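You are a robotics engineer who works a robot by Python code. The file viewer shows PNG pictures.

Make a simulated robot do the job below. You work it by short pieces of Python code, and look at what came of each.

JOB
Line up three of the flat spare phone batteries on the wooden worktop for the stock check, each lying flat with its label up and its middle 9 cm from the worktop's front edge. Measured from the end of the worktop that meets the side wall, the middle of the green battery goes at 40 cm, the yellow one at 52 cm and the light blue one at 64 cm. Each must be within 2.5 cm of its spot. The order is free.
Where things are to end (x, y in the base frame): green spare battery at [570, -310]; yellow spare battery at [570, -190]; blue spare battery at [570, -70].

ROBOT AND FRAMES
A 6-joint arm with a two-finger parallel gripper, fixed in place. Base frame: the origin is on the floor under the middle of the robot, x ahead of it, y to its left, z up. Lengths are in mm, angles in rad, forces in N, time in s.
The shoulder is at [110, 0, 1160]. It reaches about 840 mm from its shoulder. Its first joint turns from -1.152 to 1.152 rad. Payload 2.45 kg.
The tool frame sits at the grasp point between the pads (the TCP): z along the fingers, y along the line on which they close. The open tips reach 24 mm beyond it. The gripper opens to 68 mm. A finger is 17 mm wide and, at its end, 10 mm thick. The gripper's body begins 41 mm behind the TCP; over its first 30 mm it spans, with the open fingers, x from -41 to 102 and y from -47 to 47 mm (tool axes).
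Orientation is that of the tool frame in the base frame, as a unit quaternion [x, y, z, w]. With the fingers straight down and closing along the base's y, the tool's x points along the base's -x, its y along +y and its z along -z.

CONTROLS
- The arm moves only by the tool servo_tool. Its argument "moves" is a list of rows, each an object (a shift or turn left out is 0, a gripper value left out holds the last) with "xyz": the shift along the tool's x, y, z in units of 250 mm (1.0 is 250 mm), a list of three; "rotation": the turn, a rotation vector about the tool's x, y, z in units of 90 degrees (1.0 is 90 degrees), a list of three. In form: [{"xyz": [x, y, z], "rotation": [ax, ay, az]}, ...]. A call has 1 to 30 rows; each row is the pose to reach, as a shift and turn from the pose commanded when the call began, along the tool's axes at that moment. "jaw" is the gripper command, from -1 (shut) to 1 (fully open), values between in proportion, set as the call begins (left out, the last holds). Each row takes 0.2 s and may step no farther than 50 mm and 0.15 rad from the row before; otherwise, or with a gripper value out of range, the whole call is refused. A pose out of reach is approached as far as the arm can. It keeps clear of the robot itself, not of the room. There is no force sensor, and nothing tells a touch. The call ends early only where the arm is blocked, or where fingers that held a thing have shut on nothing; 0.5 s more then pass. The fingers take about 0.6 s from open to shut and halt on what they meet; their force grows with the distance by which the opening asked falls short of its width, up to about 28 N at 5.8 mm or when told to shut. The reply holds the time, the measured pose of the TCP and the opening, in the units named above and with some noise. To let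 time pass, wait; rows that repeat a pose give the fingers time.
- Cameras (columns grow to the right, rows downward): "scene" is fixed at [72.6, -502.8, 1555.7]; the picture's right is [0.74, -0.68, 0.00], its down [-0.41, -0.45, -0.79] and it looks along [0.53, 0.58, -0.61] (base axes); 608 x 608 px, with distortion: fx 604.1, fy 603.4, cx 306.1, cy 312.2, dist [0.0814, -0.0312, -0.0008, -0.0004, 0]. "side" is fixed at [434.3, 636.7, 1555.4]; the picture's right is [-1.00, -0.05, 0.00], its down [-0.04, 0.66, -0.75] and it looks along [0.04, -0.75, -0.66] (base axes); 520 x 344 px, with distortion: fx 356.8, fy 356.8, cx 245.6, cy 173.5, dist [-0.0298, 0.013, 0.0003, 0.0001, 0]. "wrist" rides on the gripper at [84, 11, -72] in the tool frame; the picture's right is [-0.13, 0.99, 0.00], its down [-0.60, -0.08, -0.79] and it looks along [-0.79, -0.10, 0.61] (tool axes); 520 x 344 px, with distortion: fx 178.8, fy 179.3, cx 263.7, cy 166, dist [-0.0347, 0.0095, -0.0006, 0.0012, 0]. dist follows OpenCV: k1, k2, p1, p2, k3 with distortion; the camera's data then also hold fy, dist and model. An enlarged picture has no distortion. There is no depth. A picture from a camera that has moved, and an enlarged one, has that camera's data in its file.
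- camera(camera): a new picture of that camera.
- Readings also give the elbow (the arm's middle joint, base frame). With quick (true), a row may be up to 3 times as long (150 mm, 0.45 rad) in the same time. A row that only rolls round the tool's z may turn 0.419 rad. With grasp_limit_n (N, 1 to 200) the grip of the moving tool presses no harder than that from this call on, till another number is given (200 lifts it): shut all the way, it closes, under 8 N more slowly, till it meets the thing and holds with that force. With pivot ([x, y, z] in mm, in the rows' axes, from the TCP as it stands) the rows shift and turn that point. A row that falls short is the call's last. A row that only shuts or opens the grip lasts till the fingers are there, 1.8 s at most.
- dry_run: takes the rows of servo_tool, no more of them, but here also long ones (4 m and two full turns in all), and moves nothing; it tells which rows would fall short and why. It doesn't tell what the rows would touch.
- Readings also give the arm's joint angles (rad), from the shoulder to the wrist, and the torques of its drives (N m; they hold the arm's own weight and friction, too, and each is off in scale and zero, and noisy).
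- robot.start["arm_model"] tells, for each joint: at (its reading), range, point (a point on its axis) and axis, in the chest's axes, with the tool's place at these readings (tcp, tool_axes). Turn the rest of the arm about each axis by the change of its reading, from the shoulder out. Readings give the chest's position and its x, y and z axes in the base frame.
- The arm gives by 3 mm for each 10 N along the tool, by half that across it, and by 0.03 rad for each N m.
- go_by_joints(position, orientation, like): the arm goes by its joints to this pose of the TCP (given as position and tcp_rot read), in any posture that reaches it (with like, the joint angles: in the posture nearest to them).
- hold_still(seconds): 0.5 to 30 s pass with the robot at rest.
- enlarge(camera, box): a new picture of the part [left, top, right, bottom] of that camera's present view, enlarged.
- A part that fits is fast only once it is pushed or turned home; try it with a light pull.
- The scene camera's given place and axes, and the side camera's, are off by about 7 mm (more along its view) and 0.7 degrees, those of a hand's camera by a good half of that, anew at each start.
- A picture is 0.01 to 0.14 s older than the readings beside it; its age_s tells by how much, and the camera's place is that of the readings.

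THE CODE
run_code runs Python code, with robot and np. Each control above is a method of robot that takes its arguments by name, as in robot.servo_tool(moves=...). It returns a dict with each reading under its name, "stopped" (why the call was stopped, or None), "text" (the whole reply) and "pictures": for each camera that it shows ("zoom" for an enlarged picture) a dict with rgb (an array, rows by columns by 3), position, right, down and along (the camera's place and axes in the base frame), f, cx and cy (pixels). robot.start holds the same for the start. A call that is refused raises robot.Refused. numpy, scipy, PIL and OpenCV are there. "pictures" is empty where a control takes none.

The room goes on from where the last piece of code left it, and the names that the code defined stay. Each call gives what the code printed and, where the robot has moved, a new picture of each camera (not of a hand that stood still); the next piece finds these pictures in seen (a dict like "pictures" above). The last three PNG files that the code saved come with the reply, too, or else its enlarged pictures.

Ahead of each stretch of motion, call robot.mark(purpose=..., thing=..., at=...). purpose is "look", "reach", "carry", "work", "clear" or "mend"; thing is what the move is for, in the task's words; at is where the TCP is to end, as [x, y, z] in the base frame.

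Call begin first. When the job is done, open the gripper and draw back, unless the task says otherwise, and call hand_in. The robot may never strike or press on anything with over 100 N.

Request:
begin()

```text
The code runs in /workdir/runs/start0.
time: 0.0
position: [430.2, 67.6, 1197.2]
tcp_rot: [0.0, 1.0, 0.0, 0.0]
opening: 68.0
joint angles: [-0.208, -0.091, 0.0, 2.056, 0.0, 1.176, 0.208]
joint torques: [0.21, -4.97, 0.18, -5.68, 0.0, 0.02, 0.02]
elbow: [111.9, 0.4, 1480.6]
chest position: [110.2, -0.1, 1160.3]
chest axes: [[1.0, 0.0, 0.0], [0.0, 1.0, 0.0], [0.0, 0.0, 1.0]]
at 0 s; pictures: scene, wrist, side
```

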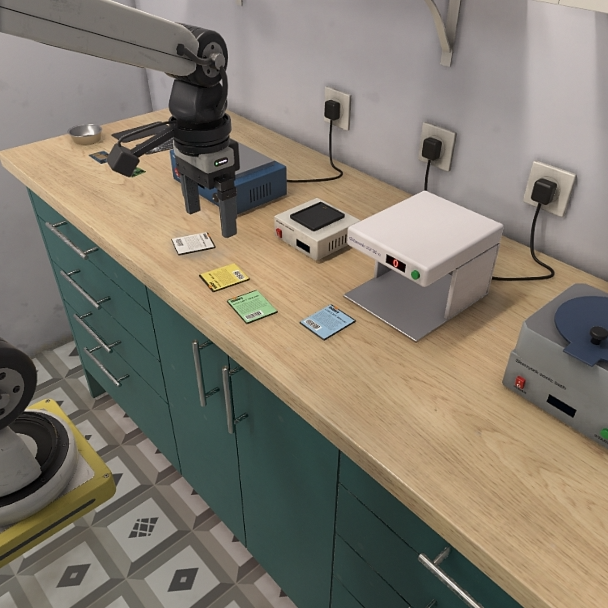

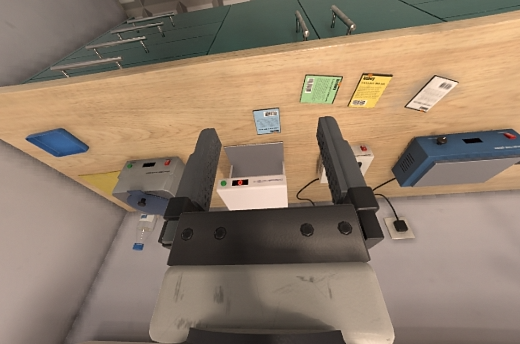

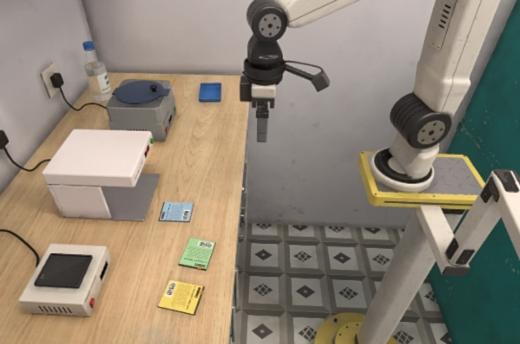

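```python
import numpy as np, cv2
from PIL import Image
st=robot.start
print({k:v for k,v in st.items() if k not in('pictures',)})
for k,p in st['pictures'].items(): print(k,{a:(b if a!='rgb' else b.shape) for a,b in p.items()})
z1=robot.enlarge(camera='scene',box=[160,200,370,360])['pictures']['zoom']
z2=robot.enlarge(camera='side',box=[130,185,260,325])['pictures']['zoom']
z3=robot.enlarge(camera='wrist',box=[235,40,475,160])['pictures']['zoom']
for i,z in enumerate((z1,z2,z3)):
    print({a:(b if a!='rgb' else b.shape) for a,b in z.items()})
    Image.fromarray(z['rgb']).save(f'z{i}.png')
```

```text
{'stopped': None, 'text': 'time: 0.0\nposition: [430.2, 67.6, 1197.2]\ntcp_rot: [0.0, 1.0, 0.0, 0.0]\nopening: 68.0\njoint angles: [-0.208, -0.091, 0.0, 2.056, 0.0, 1.176, 0.208]\njoint torques: [0.21, -4.97, 0.18, -5.68, 0.0, 0.02, 0.02]\nelbow: [111.9, 0.4, 1480.6]\nchest position: [110.2, -0.1, 1160.3]\nchest axes: [[1.0, 0.0, 0.0], [0.0, 1.0, 0.0], [0.0, 0.0, 1.0]]', 'time': 0.0, 'position': [430.2, 67.6, 1197.2], 'tcp_rot': [0.0, 1.0, 0.0, 0.0], 'opening': 68.0, 'joint angles': [-0.208, -0.091, 0.0, 2.056, 0.0, 1.176, 0.208], 'joint torques': [0.21, -4.97, 0.18, -5.68, 0.0, 0.02, 0.02], 'elbow': [111.9, 0.4, 1480.6], 'chest position': [110.2, -0.1, 1160.3], 'chest axes': [[1.0, 0.0, 0.0], [0.0, 1.0, 0.0], [0.0, 0.0, 1.0]], 'arm_model': {'at': [-0.20752, -0.09111, 0.0, 2.056, 0.0, 1.17705, 0.207], 'range': [[-1.11701, 1.11701], [-0.31416, 2.70526], [0.0, 0.0], [0.03491, 2.56563], [-2.86234, 2.86234], [-2.00713, 2.00713], [-3.00197, 3.00197]], 'point': [[0.0, 0.0, -118.0], [0.0, 0.0, 0.0], [-8.5, -1.8, 94.6], [-0.3, -0.1, 318.1], [109.7, 23.1, 302.4], [320.6, 67.5, 212.8], [320.6, 67.5, 146.8]], 'axis': [[0.0, 0.0, -1.0], [-0.206, 0.9785, 0.0], [0.0, 0.0, 0.0], [-0.206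, 0.9785, 0.0], [0.9036, 0.1902, -0.3839], [-0.206, 0.9785, 0.0], [-0.0002, 0.0, -1.0]], 'slides': [False, False, False, False, False, False, False], 'tcp': [320.5, 67.5, 35.8], 'tool_axes': [[-1.0, -0.0005, 0.0002], [-0.0005, 1.0, 0.0], [-0.0002, 0.0, -1.0]]}}
scene {'position': array([  72.6, -502.8, 1555.7]), 'right': array([ 0.7368, -0.6761,  0.    ]), 'down': array([-0.4142, -0.4514, -0.7904]), 'along': array([ 0.5344,  0.5824, -0.6126]), 'f': 604.1, 'cx': 306.1, 'cy': 312.2, 'fy': 603.4, 'dist': array([ 0.0814, -0.0312, -0.0008, -0.0004,  0.    ]), 'model': 'radial', 'age_s': 0.085, 'rgb': (608, 608, 3)}
wrist {'position': array([ 346.8,   78.8, 1268.5]), 'right': array([1.277e-01, 9.918e-01, 2.000e-04]), 'down': array([ 0.605 , -0.0781,  0.7924]), 'along': array([ 0.7859, -0.1011, -0.6101]), 'f': 178.8, 'cx': 263.7, 'cy': 166.0, 'fy': 179.3, 'dist': array([-0.0347,  0.0095, -0.0006,  0.0012,  0.    ]), 'model': 'radial', 'age_s': 0.035, 'rgb': (344, 520, 3)}
side {'position': array([ 434.3,  636.7, 1555.4]), 'right': array([-0.9986, -0.0534,  0.    ]), 'down': array([-0.0353,  0.6591, -0.7512]), 'along': array([ 0.0401, -0.7501, -0.6601]), 'f': 356.8, 'cx': 245.6, 'cy': 173.5, 'fy': 356.8, 'dist': array([-0.0298,  0.013 ,  0.0003,  0.0001,  0.    ]), 'model': 'radial', 'age_s': 0.067, 'rgb': (344, 520, 3)}
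{'position': array([  72.6, -502.8, 1555.7]), 'right': array([ 0.7368, -0.6761,  0.    ]), 'down': array([-0.4142, -0.4514, -0.7904]), 'along': array([ 0.5344,  0.5824, -0.6126]), 'f': 1755.8, 'cx': 422.3, 'cy': 397.0, 'age_s': 0.085, 'rgb': (608, 608, 3)}
{'position': array([ 434.3,  636.7, 1555.4]), 'right': array([-0.9986, -0.0534,  0.    ]), 'down': array([-0.0353,  0.6591, -0.7512]), 'along': array([ 0.0401, -0.7501, -0.6601]), 'f': 876.9, 'cx': 385.2, 'cy': -28.3, 'age_s': 0.067, 'rgb': (347, 520, 3)}
{'position': array([ 346.8,   78.8, 1268.5]), 'right': array([1.277e-01, 9.918e-01, 2.000e-04]), 'down': array([ 0.605 , -0.0781,  0.7924]), 'along': array([ 0.7859, -0.1011, -0.6101]), 'f': 377.6, 'cx': 61.8, 'cy': 315.7, 'age_s': 0.035, 'rgb': (347, 520, 3)}
at 0 s; pictures: z0.png, z1.png, z2.png
```

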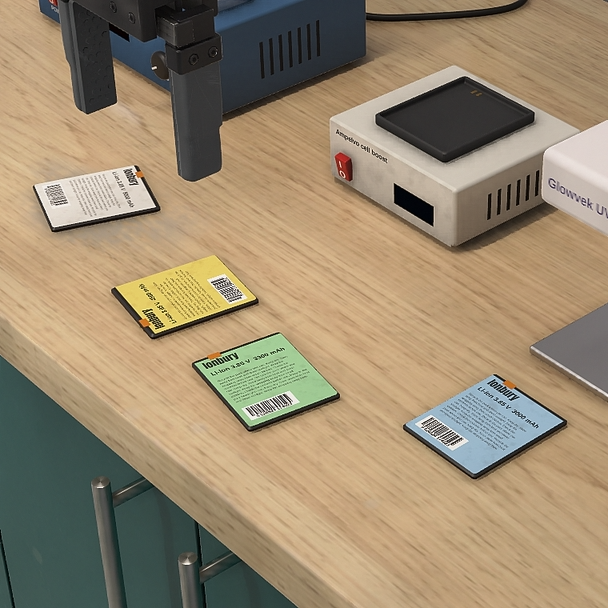

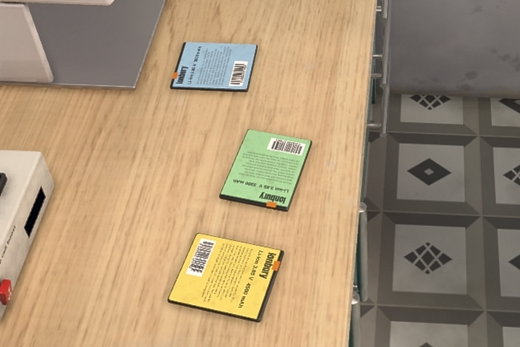

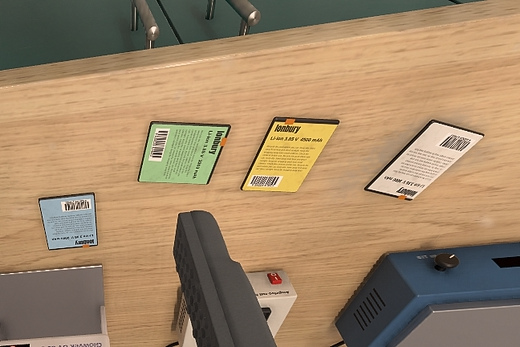

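```python
def ray(p,u,v):
    if 'dist' in p:
        K=np.array([[p['f'],0,p['cx']],[0,p.get('fy',p['f']),p['cy']],[0,0,1]])
        x,y=cv2.undistortPoints(np.array([[[u,v]]],float),K,np.array(p['dist'],float))[0,0]
    else:
        x,y=(u-p['cx'])/p['f'],(v-p['cy'])/p['f']
    d=p['along']+x*p['right']+y*p['down']
    return np.array(p['position'],float),d/np.linalg.norm(d)
def onz(p,u,v,z):
    o,d=ray(p,u,v); return o+d*(z-o[2])/d[2]
def tri(obs):
    A=np.zeros((3,3));b=np.zeros(3);rs=[]
    for p,u,v in obs:
        o,d=ray(p,u,v);M=np.eye(3)-np.outer(d,d);A+=M;b+=M@o;rs.append((o,M))
    x=np.linalg.solve(A,b)
    return x,[round(float(np.linalg.norm(M@(x-o))),1) for o,M in rs]
def proj(p,X):
    d=np.array(X,float)-p['position'];x=d@p['right']/(d@p['along']);y=d@p['down']/(d@p['along'])
    if 'dist' in p:
        k1,k2,p1,p2,k3=p['dist'];r=x*x+y*y;s=1+k1*r+k2*r*r+k3*r**3
        x,y=x*s+2*p1*x*y+p2*(r+2*x*x),y*s+p1*(r+2*y*y)+2*p2*x*y
    return np.array([p['cx']+p['f']*x,p['cy']+p.get('fy',p['f'])*y])
np.set_printoptions(precision=1,suppress=True)
C={'blue':[((403,425),(248,90),(94,193)),((474,475),(256,44),(38,198)),((567,421),(184,42),(49,249)),((495,374),(170,86),(97,245))],
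'green':[((192,361),(288,209),(231,125)),((249,427),(311,141),(151,121)),((340,394),(247,129),(138,181)),((280,332),(219,195),(208,184))],
'yellow':[((110,289),(260,320),(339,120)),((152,336),(283,250),(274,117)),((258,299),(196,233),(241,190)),((215,255),(167,299),(297,193))]}
for k,cs in C.items():
    print(k)
    for c in cs:
        obs=[(z,*uv) for z,uv in zip((z1,z2,z3),c)]
        print(tri(obs),tri(obs[:2]),tri(obs[::2]),tri(obs[1:]))
```

```text
blue
(array([595.3,  86.1, 917.6]), [6.2, 2.9, 6.0]) (array([597.4,  89.5, 919.6]), [3.2, 3.2]) (array([589.4,  81.7, 926.4]), [4.9, 4.9]) (array([596.7,  82.3, 908.2]), [0.5, 0.5])
(array([595.3,  25.6, 917.7]), [5.9, 3.4, 7.5]) (array([598.4,  29.7, 919.6]), [1.8, 1.8]) (array([588.1,  22.2, 926.6]), [5.2, 5.2]) (array([598.7,  18.8, 905.1]), [1.8, 1.8])
(array([670.2,  25.5, 916.2]), [5.6, 2.7, 6.3]) (array([672.3,  29. , 918.3]), [2.3, 2.3]) (array([663.7,  22.5, 923.5]), [4.9, 4.9]) (array([673.8,  20. , 906. ]), [0.8, 0.8])
(array([670.4,  85.4, 916.9]), [5.6, 2.3, 6.0]) (array([672.1,  88.7, 919.4]), [2.4, 2.4]) (array([663.5,  81.4, 924.8]), [4.8, 4.8]) (array([673.2,  81.3, 907.9]), [0.8, 0.8])
green
(array([539.5, 216.2, 918.9]), [7.8, 3.0, 7.0]) (array([541.9, 219.5, 922.1]), [4.2, 4.2]) (array([530.7, 204.7, 934.6]), [5.7, 5.7]) (array([538.8, 214.4, 910.1]), [1.2, 1.2])
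(array([527.2, 143.3, 918.1]), [7.2, 3.2, 7.6]) (array([530.1, 147.5, 920.7]), [3.1, 3.1]) (array([519.1, 135.2, 932.1]), [5.4, 5.4]) (array([527.5, 139.9, 907.1]), [1.8, 1.8])
(array([587.7, 132.9, 917.2]), [6.4, 2.5, 6.5]) (array([589.9, 136.4, 919.8]), [2.9, 2.9]) (array([580.4, 126.9, 927.7]), [5.1, 5.1]) (array([588.9, 129.7, 907.8]), [1.2, 1.2])
(array([600.2, 205.7, 917.7]), [6.6, 2.1, 6.0]) (array([601.9, 208.3, 920.8]), [3.4, 3.4]) (array([592.8, 198. , 928.4]), [5.3, 5.3]) (array([600.3, 203.9, 910.3]), [1.1, 1.1])
yellow
(array([547.8, 314.4, 918. ]), [7.9, 2.7, 7.0]) (array([549.7, 317.3, 922.2]), [4.1, 4.1]) (array([533.9, 292.3, 941.3]), [5.2, 5.2]) (array([546.9, 313.3, 909.7]), [1.0, 1.0])
(array([537.9, 254.4, 917.9]), [7.7, 2.6, 7.4]) (array([540.2, 257.8, 921.6]), [3.6, 3.6]) (array([526.5, 238.6, 937.3]), [5.4, 5.4]) (array([537.3, 252.7, 908.9]), [1.6, 1.6])
(array([612.4, 242.8, 917.4]), [6.9, 2.4, 6.1]) (array([613.7, 245.6, 920.9]), [3.6, 3.6]) (array([603.1, 232.5, 930.3]), [5.4, 5.4]) (array([612.6, 241.1, 909.7]), [0.8, 0.8])
(array([622.7, 302.1, 918.2]), [6.6, 2.3, 5.2]) (array([623.8, 304. , 921.5]), [3.9, 3.9]) (array([614.7, 291.7, 929.5]), [5.2, 5.2]) (array([622.1, 301.4, 912.2]), [0.5, 0.5])
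at 0 s; pictures: none, as the robot has not moved
```

```python
cen={'blue':[633,56,917],'green':[563.6,174.5,918],'yellow':[580,278.5,918],'white':[600,440,918]}
def zoom_at(cam,pic,X,half,hv=None):
    u,v=proj(pic,X);H,W=pic['rgb'].shape[:2]
    hv=hv or half*H/W
    u=min(max(u,half),W-half);v=min(max(v,hv),H-hv)
    r=robot.enlarge(camera=cam,box=[int(u-half),int(v-hv),int(u+half),int(v+hv)])
    return r['pictures']['zoom']
print(tri([(z1,96,198),(z3,426,160)]), onz(z1,96,198,918))
cen['white']=list(onz(z1,96,198,918))
Z0={}
for k in cen:
    Z0['scene',k]=zoom_at('scene',st['pictures']['scene'],cen[k],50)
    Z0['wrist',k]=zoom_at('wrist',st['pictures']['wrist'],cen[k],44)
    if k!='white': Z0['side',k]=zoom_at('side',st['pictures']['side'],cen[k],44)
Image.fromarray(np.vstack([np.hstack([Z0['wrist',k]['rgb'] for k in ks]) for ks in (('blue','green'),('yellow','white'))])).save('a.png')
Image.fromarray(np.vstack([np.hstack([Z0['scene',k]['rgb'] for k in ks]) for ks in (('blue','green'),('yellow','white'))])).save('b.png')
fl=robot.enlarge(camera='wrist',box=[150,110,270,190])['pictures']['zoom']
fr=robot.enlarge(camera='wrist',box=[280,100,400,180])['pictures']['zoom']
ims=[]
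for z in (fl,fr):
    im=z['rgb'].copy()
    for sy in(-1,1):
        for x in(-8.5,8.5):
            for y in (34,44):
                for zz in (24,0):
                    u,v=proj(z,np.array(st['position'])+[-x,sy*y,-zz])
                    cv2.circle(im,(int(round(u)),int(round(v))),2,(255,0,0) if zz else (0,255,0),-1)
    ims.append(im)
Image.fromarray(np.hstack(ims)).save('c.png')
```

```text
(array([590.3, 395.3, 935.4]), [7.7, 7.7]) [614.5 422.9 918. ]
at 0 s; pictures: a.png, b.png, c.png
```

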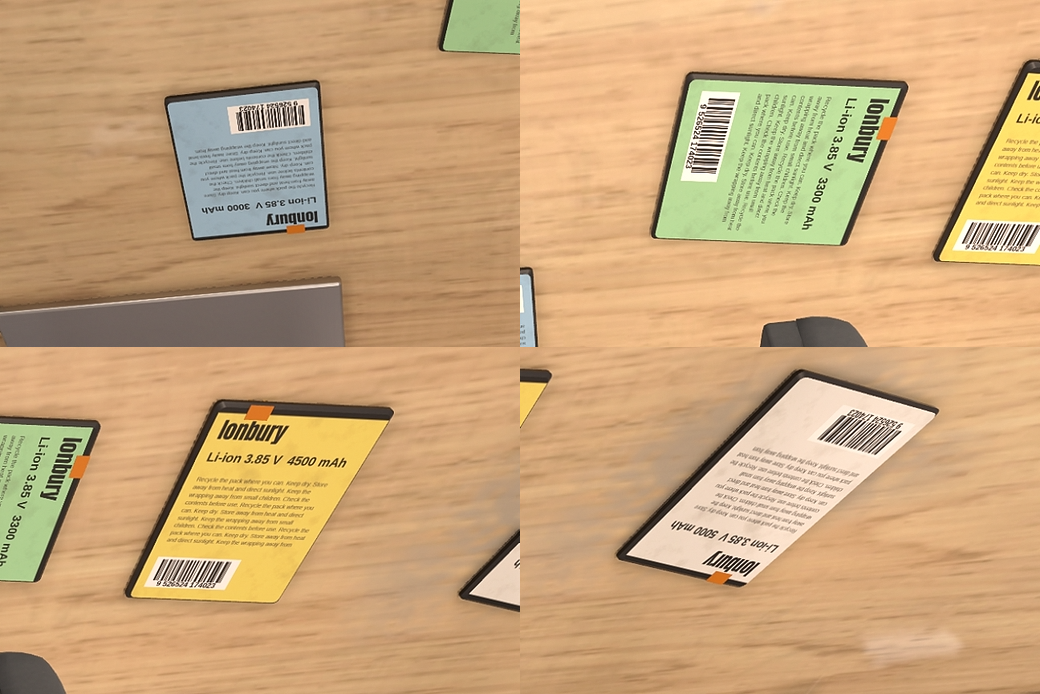

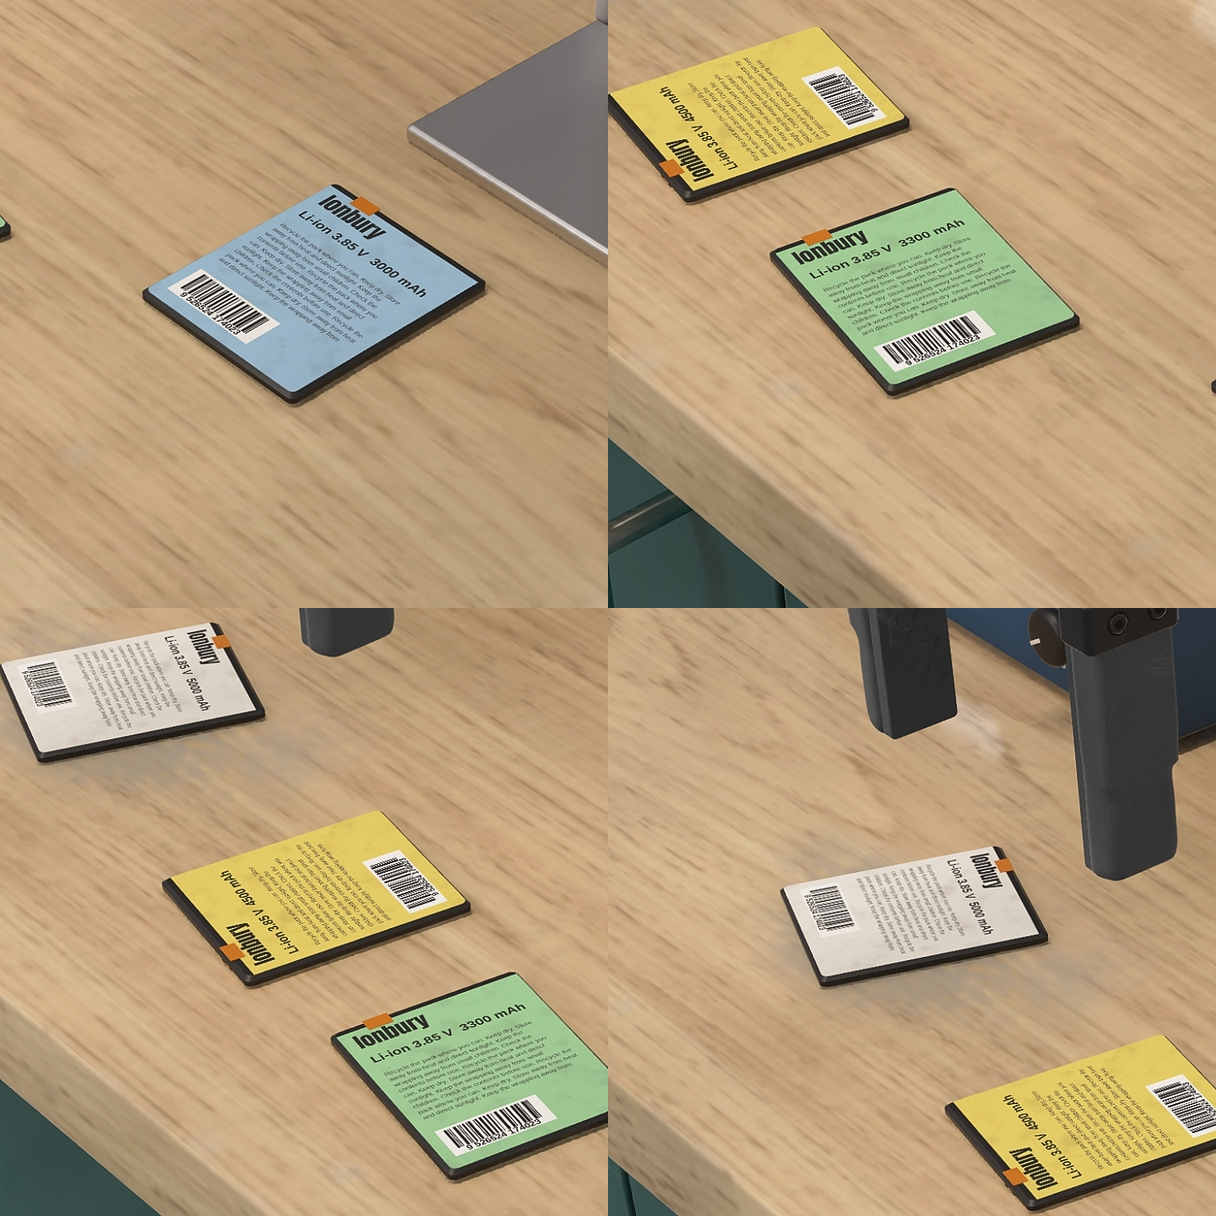

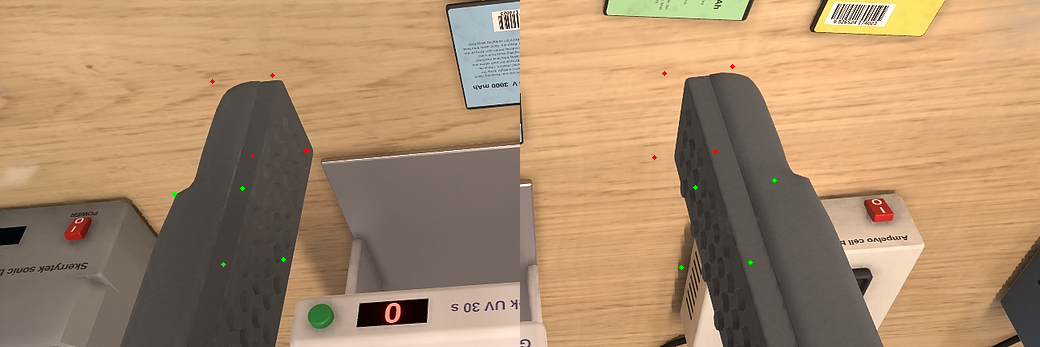

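```python
from scipy.spatial.transform import Rotation as Ro
from scipy.optimize import least_squares
from scipy.ndimage import map_coordinates
def score(rgb,k):
    f=cv2.GaussianBlur(rgb.astype(np.float32),(0,0),0.7);r,g,b=f[...,0],f[...,1],f[...,2]
    if k=='green': return g-r
    if k=='blue': return b-r
    if k=='yellow': return (g-b)-1.3*(r-g)
def quad(p,k,seed=None,dbg=None):
    s=score(p['rgb'],k);thr={'green':20,'blue':14,'yellow':45}[k]
    m=(s>thr).astype(np.uint8)
    m=cv2.morphologyEx(m,cv2.MORPH_CLOSE,np.ones((5,5),np.uint8))
    cs,_=cv2.findContours(m,cv2.RETR_EXTERNAL,cv2.CHAIN_APPROX_NONE)
    cs=[c for c in cs if cv2.contourArea(c)>1500]
    u,v=proj(p,cen[k]) if seed is None else seed
    c=max(cs,key=lambda c:cv2.pointPolygonTest(cv2.convexHull(c),(float(u),float(v)),True))
    h=cv2.convexHull(c)
    for e in np.linspace(.01,.1,30):
        a=cv2.approxPolyDP(h,e*cv2.arcLength(h,True),True)
        if len(a)==4:break
    a=a[:,0].astype(float);pts=c[:,0].astype(float);L=[]
    for i in range(4):
        A,B=a[i],a[(i+1)%4];t=(B-A);l=np.linalg.norm(t);t/=l;n=np.array([-t[1],t[0]])
        if n@(A-a.mean(0))<0:n=-n
        al=(pts-A)@t;dn=(pts-A)@n
        q=pts[(al>.06*l)&(al<.94*l)&(abs(dn)<8)]
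        for tol in(2.5,1.5,1.0):
            vx,vy,x0,y0=cv2.fitLine(q.astype(np.float32),cv2.DIST_L1,0,.01,.01)[:,0]
            nn=np.array([-vy,vx]);nn*=np.sign(nn@n);q=q[abs((q-[x0,y0])@nn)<tol]
        vx,vy,x0,y0=cv2.fitLine(q.astype(np.float32),cv2.DIST_L2,0,.01,.01)[:,0]
        nn=np.array([-vy,vx]);nn*=np.sign(nn@n)
        L.append((nn,nn@[x0,y0]+.5))
    Q=np.array([np.linalg.solve(np.array([L[i-1][0],L[i][0]]),[L[i-1][1],L[i][1]]) for i in range(4)])
    if dbg is not None:
        im=p['rgb'].copy();cv2.polylines(im,[np.round(Q*16).astype(np.int32)],True,(255,0,0),1,cv2.LINE_AA,4);dbg.append(im)
    return Q
OBS=[];dbg={}
for (cam,k),p in Z0.items():
    if k=='white':continue
    Q=quad(p,k,dbg=dbg.setdefault(cam,[]))
    W=np.array([onz(p,*q,915) for q in Q])
    print(cam,k,W.mean(0),np.linalg.norm(W-np.roll(W,1,0),axis=1),np.degrees([np.arctan2(*(W[i]-W[i-1])[1::-1]) for i in range(4)]))
    OBS.append(dict(cam=cam,k=k,p=p,Q=Q,pose=0))
Image.fromarray(np.vstack([np.hstack(dbg['wrist']),np.hstack(dbg['side'])])).save('a.png')
Image.fromarray(np.hstack(dbg['scene'])).save('b.png')
S,D,Wr=[st['pictures'][c] for c in('scene','side','wrist')]
print('uv top front corners',tri([(S,348,227),(D,133,180)]),tri([(S,427,272),(D,152,131)]))
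print('front edge',onz(S,148,277,912),onz(S,500,566,912),onz(D,239,220,912),onz(D,231,330,912))
print('wall end',onz(D,120,73,912),onz(D,235,75,912))
print('bath',onz(S,503,382,912),onz(S,606,445,912))
```

```text
scene blue [641.6  63.9 915. ] [60.3 72.1 60.2 72.3] [-91.1 179.6  89.1  -0.4]
wrist blue [628.8  51.8 915. ] [59.2 71.2 59.  71.2] [ 89.9  -0.3 -90.2 179.9]
side blue [633.3  57.5 915. ] [59.2 72.3 59.2 72.3] [ -89.8 -180.    90.2    0. ]
scene green [574.2 184.1 915. ] [59.8 73.  59.6 73. ] [ -10.2 -100.6  169.8   79.5]
wrist green [559.6 169.6 915. ] [59.1 68.1 59.3 72.3] [170.1  80.2  -5.8 -99.8]
side green [563.7 174.8 915. ] [71.3 59.7 71.3 59.8] [-99.7 170.4  80.4  -9.6]
scene yellow [593.3 290.6 915. ] [60.3 71.6 60.4 71.8] [-100.7  169.7   79.4  -10.4]
wrist yellow [577.1 275.  915. ] [58.8 70.7 58.8 71. ] [ 80.1 -10.  -99.6 170. ]
side yellow [580.5 279.1 915. ] [59.4 71.8 59.4 71.8] [-99.7 170.3  80.3  -9.7]
uv top front corners (array([ 706.3,   93.4, 1053.9]), [6.9, 6.9]) (array([ 703.7,  -77.2, 1056.2]), [0.7, 0.7])
front edge [489.1 388.  912. ] [ 480.8 -377.5  912. ] [480.1  73.8 912. ] [476.9 339.8 912. ]
wall end [1015.1 -683.9  912. ] [ 547.6 -687.8  912. ]
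bath [ 736.1 -217.2  912. ] [ 733.  -374.9  912. ]
at 0 s; pictures: a.png, b.png
```

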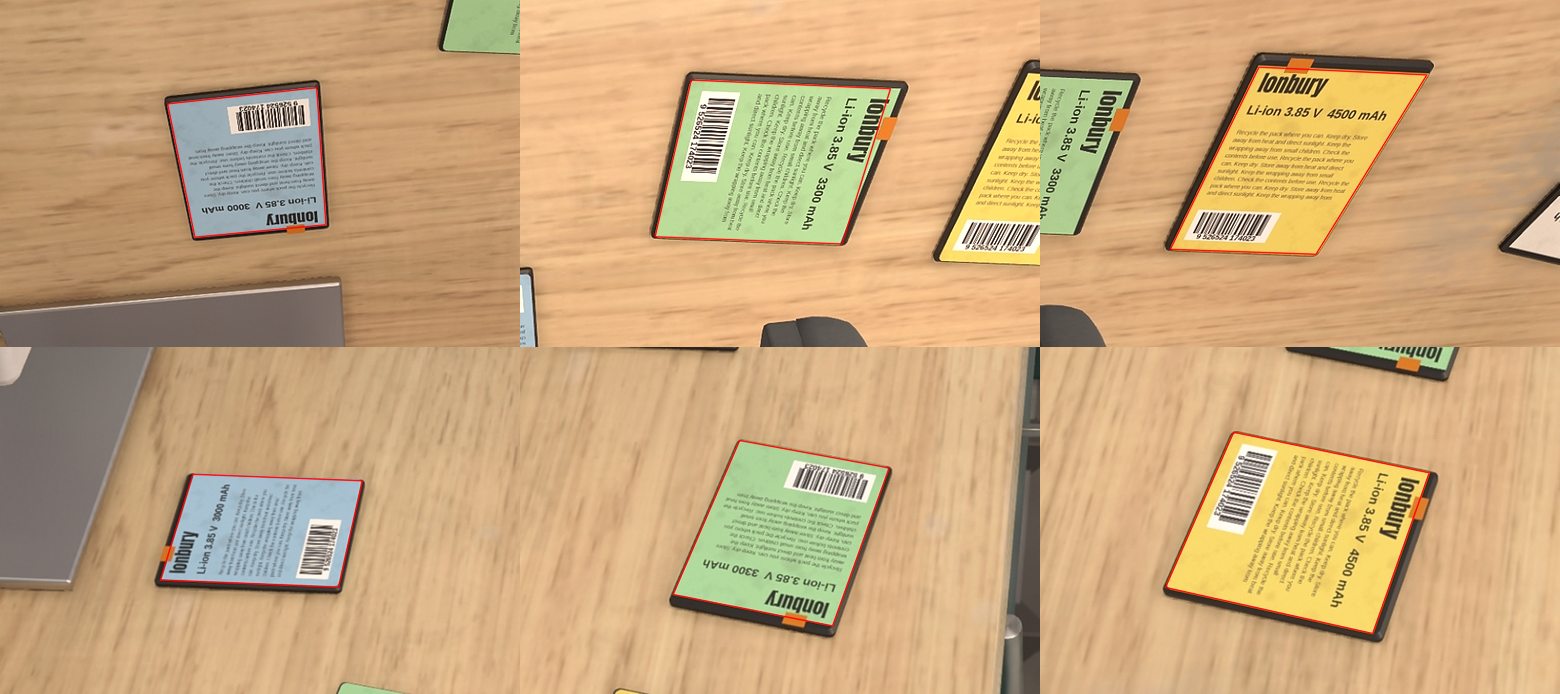

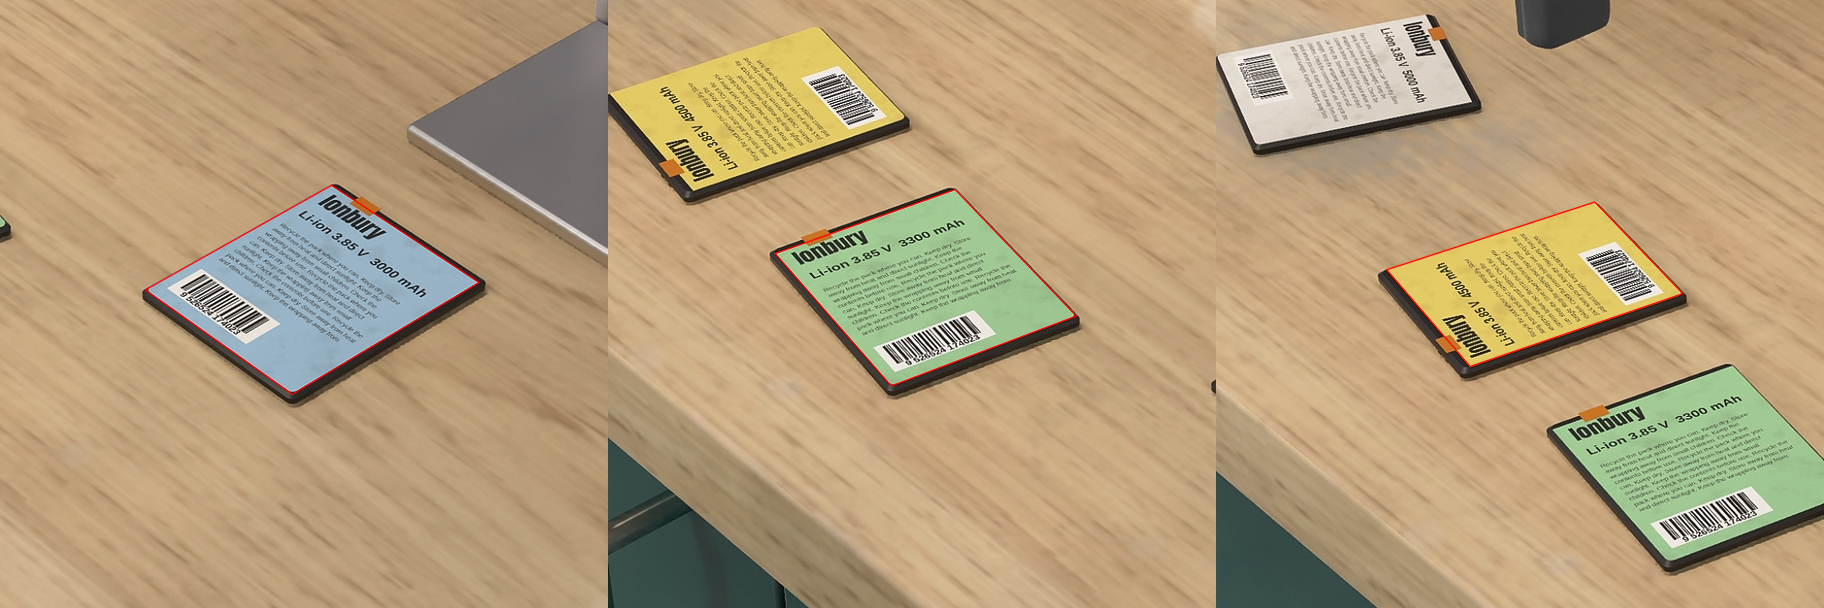

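```python
R0=Ro.from_quat([0,1,0,0])
def Ryaw(d): return Ro.from_euler('z',d,degrees=True)*R0
cmd={'p':np.array([430.4,67.5,1196.7]),'R':R0}
def rows_for(poses):
    Ri=cmd['R'].inv()
    return [dict(xyz=(Ri.apply(p-cmd['p'])/250).tolist(),rotation=((Ri*R).as_rotvec()/(np.pi/2)).tolist()) for p,R in poses]
def line(p,R,n):
    p=np.array(p,float);rv=(cmd['R'].inv()*R).as_rotvec();out=[]
    for i in range(1,n+1):
        t=i/n;s=.5*t+.5*(3*t*t-2*t**3)
        out.append((cmd['p']+(p-cmd['p'])*s,cmd['R']*Ro.from_rotvec(rv*s)))
    return out
def run(poses,**kw):
    global last
    r=robot.servo_tool(moves=rows_for(poses),**kw)
    cmd['p'],cmd['R']=poses[-1];last=r
    print(r['text']);print('stopped',r['stopped'],'cmd',cmd['p'],'err',np.array(r['position'])-cmd['p'],np.degrees((Ro.from_quat(r['tcp_rot'])*cmd['R'].inv()).as_rotvec()))
    return r
P=line([562,173,985],Ryaw(80.2),13)
d=robot.dry_run(moves=rows_for(P));print(d['text'])
for tgt,yw in(([562,173,935],80.2),([570,-310,935],0),([579,277,935],-10),([630,54,935],0)):
    print(robot.dry_run(moves=rows_for([(np.array(tgt,float),Ryaw(yw))]))['text'])
POSES={0:[]}
for i in range(8):
    r=robot.camera(camera='wrist');POSES[0].append(r)
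print([ (r.get('position'),r['pictures']['wrist']['position']) for r in POSES[0]])
```

```text
every row is in reach
every row is in reach
every row is in reach
every row is in reach
every row is in reach
[(None, array([ 346.8,   78.8, 1268.5])), (None, array([ 346.8,   78.8, 1268.5])), (None, array([ 346.8,   78.8, 1268.5])), (None, array([ 346.8,   78.8, 1268.5])), (None, array([ 346.8,   78.8, 1268.5])), (None, array([ 346.8,   78.8, 1268.5])), (None, array([ 346.8,   78.8, 1268.5])), (None, array([ 346.8,   78.8, 1268.5]))]
at 0 s; pictures: scene, wrist, side
```

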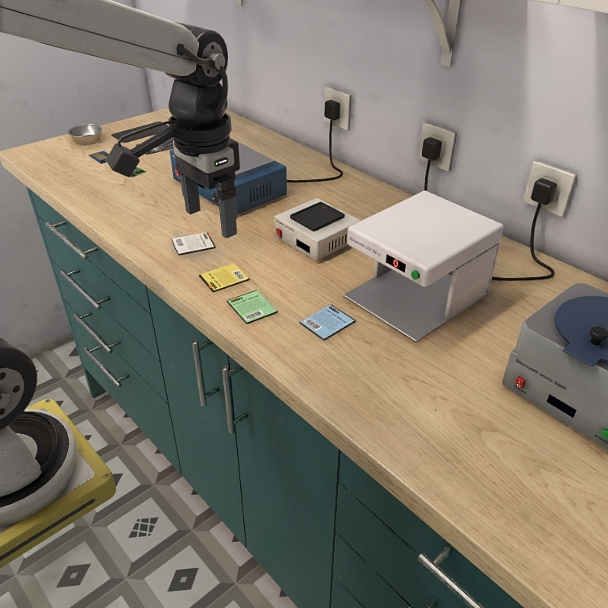

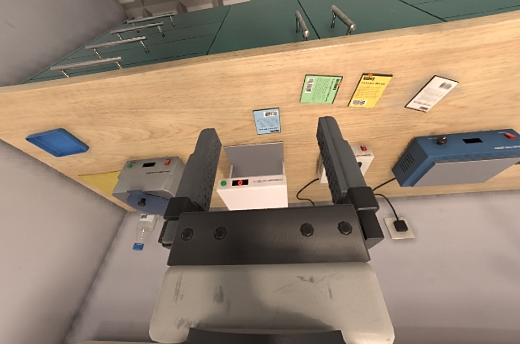

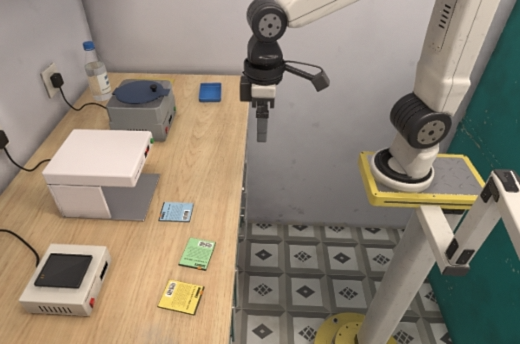

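```python
robot.mark(purpose='reach',thing='green spare battery',at=[562,173,936])
r1=run(P,jaw=1)
```

```text
time: 3.0
position: [561.5, 173.7, 984.6]
tcp_rot: [-0.645, 0.764, -0.002, -0.001]
opening: 68.0
joint angles: [-0.368, 0.688, 0.0, 1.679, -0.005, 0.777, -1.03]
joint torques: [-0.12, -10.87, 0.11, -4.53, -0.08, -0.07, -0.01]
elbow: [319.1, 81.2, 1385.0]
joints allow a turn about the tool's z of: [4.014, -1.92]
chest position: [110.2, -0.1, 1160.3]
chest axes: [[1.0, 0.0, 0.0], [0.0, 1.0, 0.0], [0.0, 0.0, 1.0]]
stopped None cmd [562. 173. 985.] err [-0.5  0.7 -0.4] [-0.2 -0.1  0.1]
at 3 s; pictures: scene, wrist, side
```

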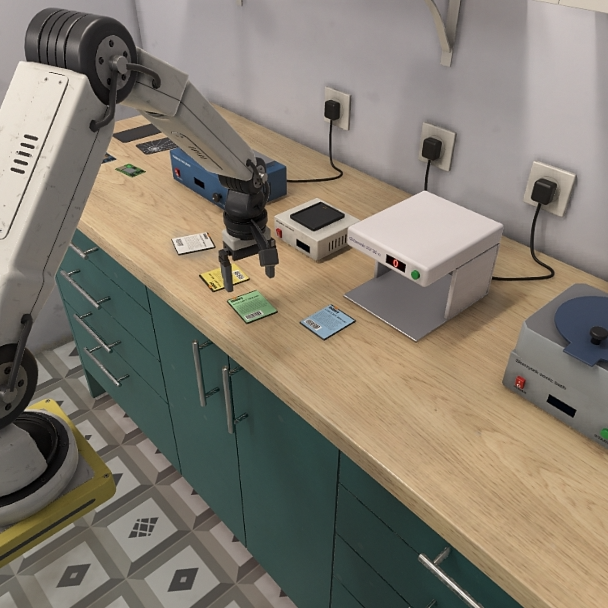

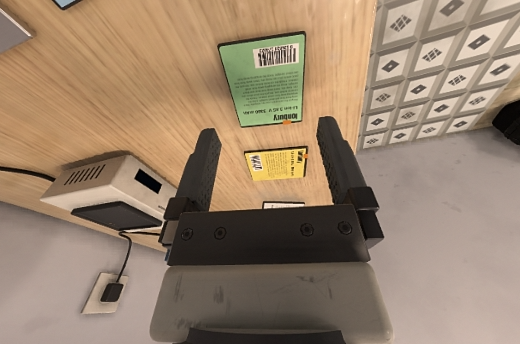

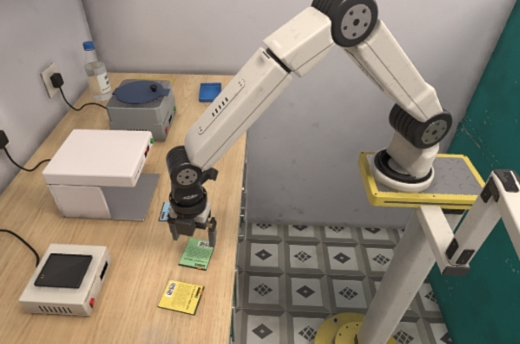

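```python
def quad(p,k,seed=None,dbg=None):
    s=score(p['rgb'],k);thr={'green':20,'blue':14,'yellow':45}[k]
    m=(s>thr).astype(np.uint8)
    m=cv2.morphologyEx(m,cv2.MORPH_CLOSE,np.ones((5,5),np.uint8))
    cs,_=cv2.findContours(m,cv2.RETR_EXTERNAL,cv2.CHAIN_APPROX_NONE)
    cs=[c for c in cs if cv2.contourArea(c)>1500]
    u,v=proj(p,cen[k]) if seed is None else seed
    c=max(cs,key=lambda c:cv2.pointPolygonTest(cv2.convexHull(c),(float(u),float(v)),True))
    h=cv2.convexHull(c)
    for e in np.linspace(.01,.1,30):
        a=cv2.approxPolyDP(h,e*cv2.arcLength(h,True),True)
        if len(a)==4:break
    a=a[:,0].astype(float);pts=c[:,0].astype(float);L=[]
    pts=pts[[cv2.pointPolygonTest(h,tuple(q),True)<1.5 for q in pts]]
    for i in range(4):
        A,B=a[i],a[(i+1)%4];t=(B-A);l=np.linalg.norm(t);t/=l;n=np.array([-t[1],t[0]])
        if n@(A-a.mean(0))<0:n=-n
        al=(pts-A)@t;dn=(pts-A)@n
        q=pts[(al>.06*l)&(al<.94*l)&(abs(dn)<10)]
        for tol in(2.5,1.5,1.0):
            vx,vy,x0,y0=cv2.fitLine(q.astype(np.float32),cv2.DIST_L1,0,.01,.01)[:,0]
            nn=np.array([-vy,vx]);nn*=np.sign(nn@n);q=q[abs((q-[x0,y0])@nn)<tol]
        vx,vy,x0,y0=cv2.fitLine(q.astype(np.float32),cv2.DIST_L2,0,.01,.01)[:,0]
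        nn=np.array([-vy,vx]);nn*=np.sign(nn@n)
        L.append((nn,nn@[x0,y0]+.5))
    Q=np.array([np.linalg.solve(np.array([L[i-1][0],L[i][0]]),[L[i-1][1],L[i][1]]) for i in range(4)])
    if dbg is not None:
        im=p['rgb'].copy();cv2.polylines(im,[np.round(Q*16).astype(np.int32)],True,(255,0,0),1,cv2.LINE_AA,4);dbg.append(im)
    return Q
for o in OBS:o['Q']=quad(o['p'],o['k'])
dbg=[]
for k,box in(('green',[180,20,350,135]),('yellow',[232,135,320,193])):
    p=robot.enlarge(camera='wrist',box=box)['pictures']['zoom'];Q=quad(p,k,dbg=dbg)
    OBS.append(dict(cam='wrist',k=k,p=p,Q=Q,pose=1))
for o in OBS:
    W=np.array([onz(o['p'],*q,915) for q in o['Q']])
    print(o['cam'],o['k'],W.mean(0),np.linalg.norm(W-np.roll(W,1,0),axis=1),np.degrees([np.arctan2(*(W[i]-W[i-1])[1::-1]) for i in range(4)]))
fl=robot.enlarge(camera='wrist',box=[165,120,253,178])['pictures']['zoom']
fr=robot.enlarge(camera='wrist',box=[285,108,373,166])['pictures']['zoom']
Image.fromarray(np.vstack([np.hstack(dbg),np.hstack([fl['rgb'],fr['rgb']])])).resize((1560,1041),Image.LANCZOS).save('a.png')
zs=robot.enlarge(camera='scene',box=[198,230,298,330])['pictures']['zoom']
zd=robot.enlarge(camera='side',box=[148,214,236,272])['pictures']['zoom']
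Image.fromarray(zs['rgb']).save('b.png');Image.fromarray(zd['rgb']).resize((1040,694),Image.LANCZOS).save('c.png')
```

```text
scene blue [641.6  63.9 915. ] [60.3 72.1 60.2 72.3] [-91.1 179.6  89.1  -0.4]
wrist blue [628.8  51.8 915. ] [59.2 71.2 59.  71.2] [ 89.9  -0.3 -90.2 179.9]
side blue [633.3  57.5 915. ] [59.2 72.3 59.2 72.3] [ -89.8 -180.    90.2    0. ]
scene green [574.2 184.1 915. ] [59.8 73.  59.6 73. ] [ -10.2 -100.6  169.8   79.5]
wrist green [559.7 170.2 915. ] [59.1 71.4 59.1 71.4] [170.1  80.2  -9.9 -99.8]
side green [563.7 174.8 915. ] [71.3 59.7 71.3 59.8] [-99.7 170.4  80.4  -9.6]
scene yellow [593.3 290.6 915. ] [60.3 71.7 60.4 71.8] [-100.7  169.7   79.4  -10.4]
wrist yellow [577.1 275.  915. ] [58.8 70.7 58.9 71.1] [ 80.1 -10.  -99.6 169.9]
side yellow [580.5 279.1 915. ] [59.4 71.8 59.4 71.8] [-99.7 170.3  80.3  -9.7]
wrist green [558.9 169.2 915. ] [59.2 71.3 59.1 71.4] [170.2  80.1  -9.8 -99.8]
wrist yellow [576.2 273.9 915. ] [71.6 58.9 71.4 58.9] [170.   79.9 -10.  -99.9]
at 3 s; pictures: a.png, b.png, c.png
```

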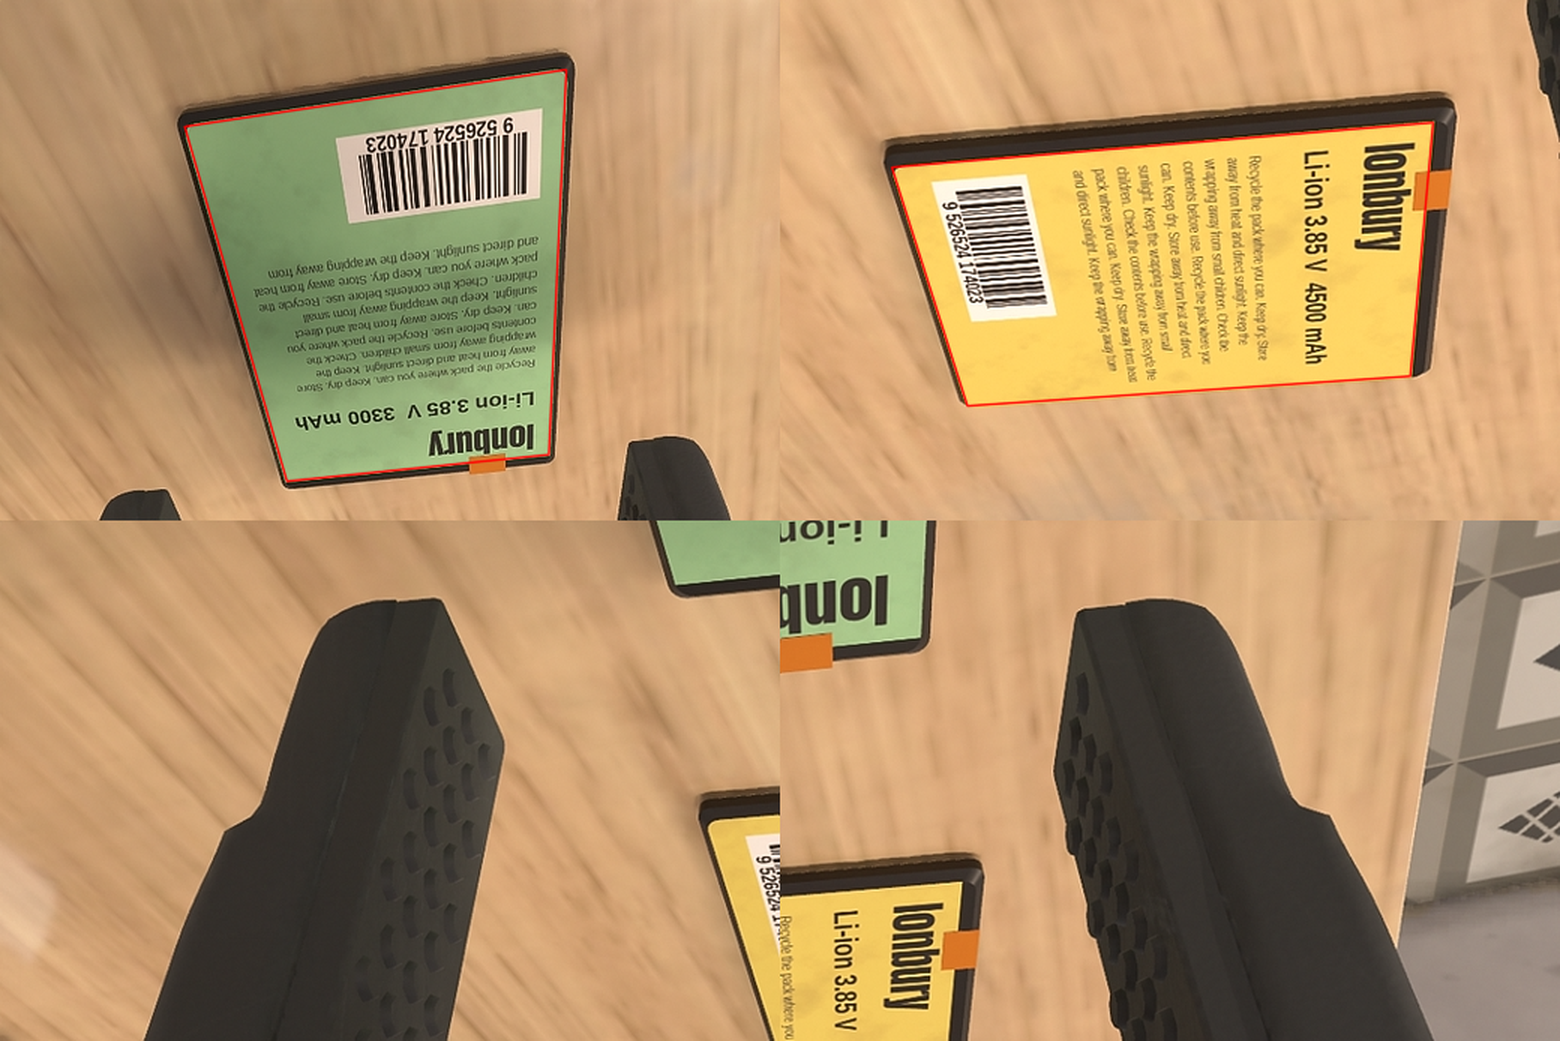

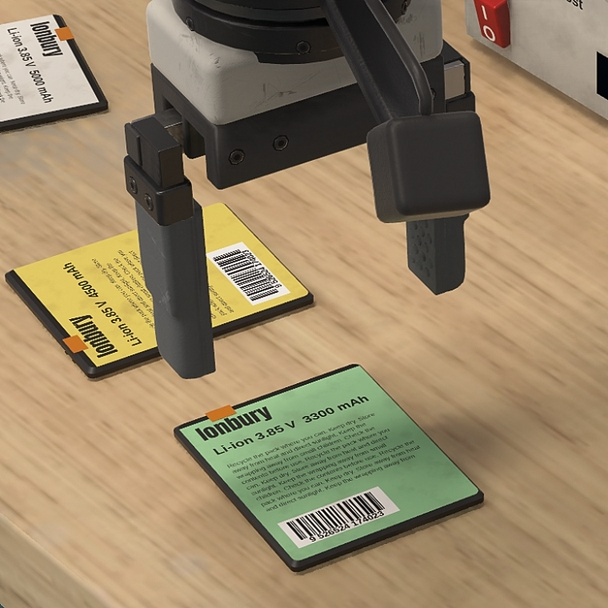

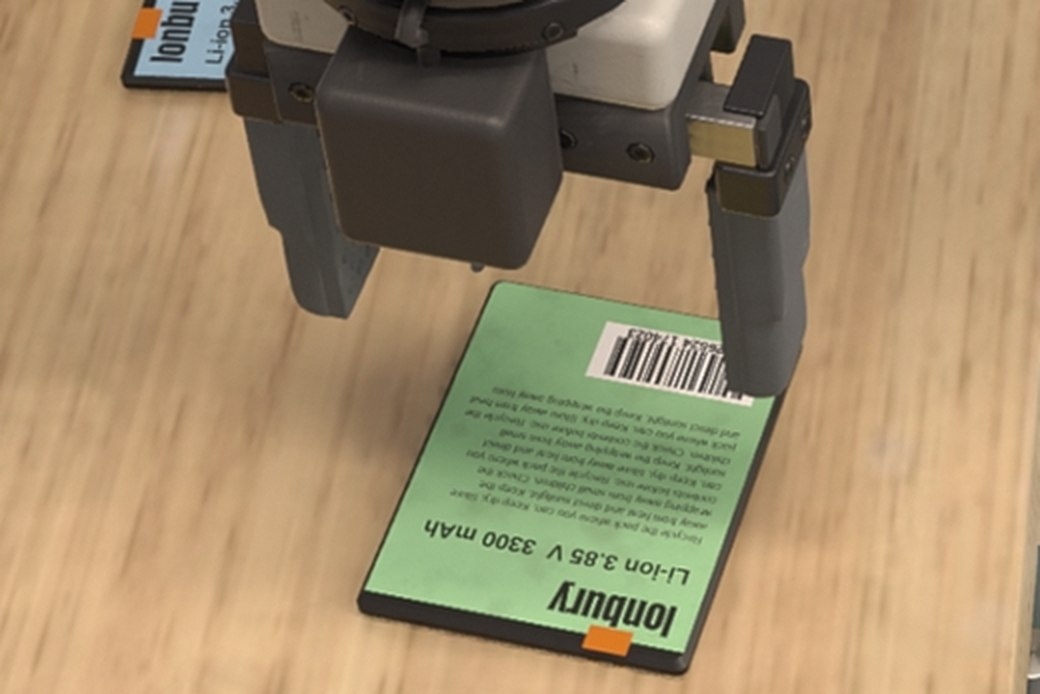

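```python
TP={0:(np.array(st['position']),Ro.from_quat(st['tcp_rot'])),1:(np.array(r1['position']),Ro.from_quat(r1['tcp_rot']))}
def camR(p): 
    return Ro.from_matrix(np.array([p['right'],p['down'],p['along']]).T)
for i,p in((0,Z0['wrist','green']),(1,fl)):
    print(TP[i][1].inv().apply(p['position']-TP[i][0]),np.round((TP[i][1].inv()*camR(p)).as_rotvec(degrees=True),2).tolist())
mR=TP[0][1].inv()*camR(Z0['wrist','green'])
mP=np.mean([TP[i][1].inv().apply(p['position']-TP[i][0]) for i,p in((0,Z0['wrist','green']),(1,fl))],0)
FO=[('wrist',1,fl,(1,-1),(294.5,52.2)),('wrist',1,fl,(-1,-1),(336.5,149.5)),('wrist',1,fr,(1,1),(197.2,59.5)),('wrist',1,fr,(-1,1),(182,166)),
('scene',1,zs,(1,-1),(436,295)),('scene',1,zs,(-1,-1),(408,267)),('side',1,zd,(-1,-1),(173.3,158.8)),('side',1,zd,(-1,1),(363.8,194.8)),
('scene',0,Z0['scene','white'],(1,1),(284,130)),('scene',0,Z0['scene','white'],(-1,1),(350,108))]
names=['blue','green','yellow'];cams=['wrist','scene','side']
def unpack(x):
    return dict(c={c:x[6*i:6*i+6] for i,c in enumerate(cams)},b={k:x[18+3*i:21+3*i] for i,k in enumerate(names)},z=x[27],L=x[28],W=x[29],f=x[30:33],e=x[33:].reshape(-1,6))
def tool(u,i):
    e=u['e'][i] if i<len(u['e']) else np.zeros(6)
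    return TP[i][0]+e[:3],Ro.from_rotvec(e[3:],degrees=True)*TP[i][1]
def fixcam(u,cam,i,p):
    c=u['c'][cam];dR=Ro.from_rotvec(c[3:],degrees=True)
    if cam=='wrist':
        t,R=tool(u,i) if isinstance(i,int) else i;pos=t+R.apply(mP+c[:3]);M=(R*dR*mR).as_matrix()
    else: pos=p['position']+c[:3];M=(dR*camR(p)).as_matrix()
    return {**p,'position':pos,'right':M[:,0],'down':M[:,1],'along':M[:,2]}
def corners(b,L,W,z):
    a=np.radians(b[2]);e=np.array([np.cos(a),np.sin(a),0]);n=np.array([-np.sin(a),np.cos(a),0])
    return np.array([np.array([b[0],b[1],z])+i*e*L/2+j*n*W/2 for i,j in((1,1),(1,-1),(-1,-1),(-1,1))])
def res(x,show=False):
    u=unpack(x);r=[]
    for o in OBS:
        p=fixcam(u,o['cam'],o['pose'],o['p']);Cn=corners(u['b'][o['k']],u['L'],u['W'],u['z'])
        Wd=np.array([onz(p,*q,u['z']) for q in o['Q']]);W0=Wd-Wd.mean(0)+Cn.mean(0)
        d=np.array([w-Cn[np.argmin(np.linalg.norm(Cn-w0,axis=1))] for w,w0 in zip(Wd,W0)])[:,:2]
        r+=list(d.ravel()/(.2 if o['cam']=='wrist' else .4))
        if show:print(o['cam'],o['k'],o['pose'],np.round(abs(d).max(),2))
    for cam,i,p,(sx,sy),uv in FO:
        t,R=tool(u,i);X=t+R.apply([sx*u['f'][0],sy*u['f'][1],u['f'][2]])
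        o,d=ray(fixcam(u,cam,i,p),*uv);v=(X-o)-d*((X-o)@d);r+=list(v/(.3 if cam=='wrist' else .6))
        if show:print('finger',cam,v)
    for c in cams:r+=list(u['c'][c]/(np.array([2.5]*3+[.3]*3) if c=='wrist' else np.array([6]*3+[.5]*3)))
    r+=list((u['f']-[8,34,23.7])/[.6,.4,.4]);r+=list((u['e']/np.array([.35]*3+[.1]*3)).ravel())
    return np.array(r)
def solve(show=True):
    x0=np.r_[np.zeros(18),629,52,0,560,170,80,577,275,-10,915,71.3,59.1,8,34,23.7,np.zeros(6*len(TP))]
    s=least_squares(res,x0);sd=np.sqrt(np.diag(np.linalg.inv(s.jac.T@s.jac)));res(s.x,show)
    print(unpack(s.x));print('sd',sd[18:30],'cost',s.cost);return unpack(s.x)
U=solve()
# body edges and thickness
pg=fixcam(U,'wrist',1,OBS[-2]['p']);py=fixcam(U,'wrist',1,OBS[-1]['p'])
ims=[]
for p,k,off in((pg,'green',1.5),(py,'yellow',-1.5)):
    im=cv2.resize(p['rgb'],None,fx=3,fy=3,interpolation=cv2.INTER_CUBIC);b=U['b'][k].copy();a=np.radians(b[2]);b[:2]+=off*np.array([np.cos(a),np.sin(a)])
    for dz,col in((0,(255,0,0)),(-5,(0,255,255))):
        q=np.array([proj(p,c) for c in corners(b,76,61,U['z']+dz)])*3+1
        cv2.polylines(im,[np.round(q*16).astype(np.int32)],True,col,1,cv2.LINE_AA,4)
    Image.fromarray(im).save(k+'.png')
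```

```text
[ 83.4  11.2 -71.3] [-38.86, -44.17, 89.77]
[ 83.3  10.  -71.9] [-38.88, -44.26, 89.86]
scene blue 0 0.42
wrist blue 0 0.13
side blue 0 0.42
scene green 0 0.28
wrist green 0 0.07
side green 0 0.29
scene yellow 0 0.22
wrist yellow 0 0.35
side yellow 0 0.34
wrist green 1 0.1
wrist yellow 1 0.13
finger wrist [-0. -0. -0.]
finger wrist [-0.1 -0.1 -0.1]
finger wrist [ 0.1 -0.  -0. ]
finger wrist [0.1 0.1 0.1]
finger scene [-0.   0.2  0.2]
finger scene [-0.   0.1  0.1]
finger side [-0.1  0.1 -0.1]
finger side [0.3 0.  0. ]
finger scene [-0.  -0.1 -0.1]
finger scene [-0.4  0.5  0.3]
{'c': {'wrist': array([ 0.5, -1.9,  0.9, -0.1, -0.1, -0.1]), 'scene': array([-7.1, -9.6,  7. , -0.7,  0.1,  0.4]), 'side': array([ 1.7,  0.3, -5.4, -0.6,  0.3, -0.3])}, 'b': {'blue': array([629.2,  50.4,  -0. ]), 'green': array([559.9, 168.7,  80.3]), 'yellow': array([577.1, 273.7,  -9.8])}, 'z': np.float64(914.3620449895185), 'L': np.float64(71.4676372500346), 'W': np.float64(59.219432513230196), 'f': array([ 8.1, 34.7, 23.7]), 'e': array([[-0.1,  0. , -0.3,  0. ,  0. ,  0.1],
       [ 0.1,  0. ,  0.3,  0.1, -0. , -0.1]])}
sd [0.6 0.5 0.2 0.4 0.4 0.2 0.5 0.5 0.2 0.7 0.2 0.1] cost 22.90396993469679
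at 3 s; pictures: green.png, yellow.png
```

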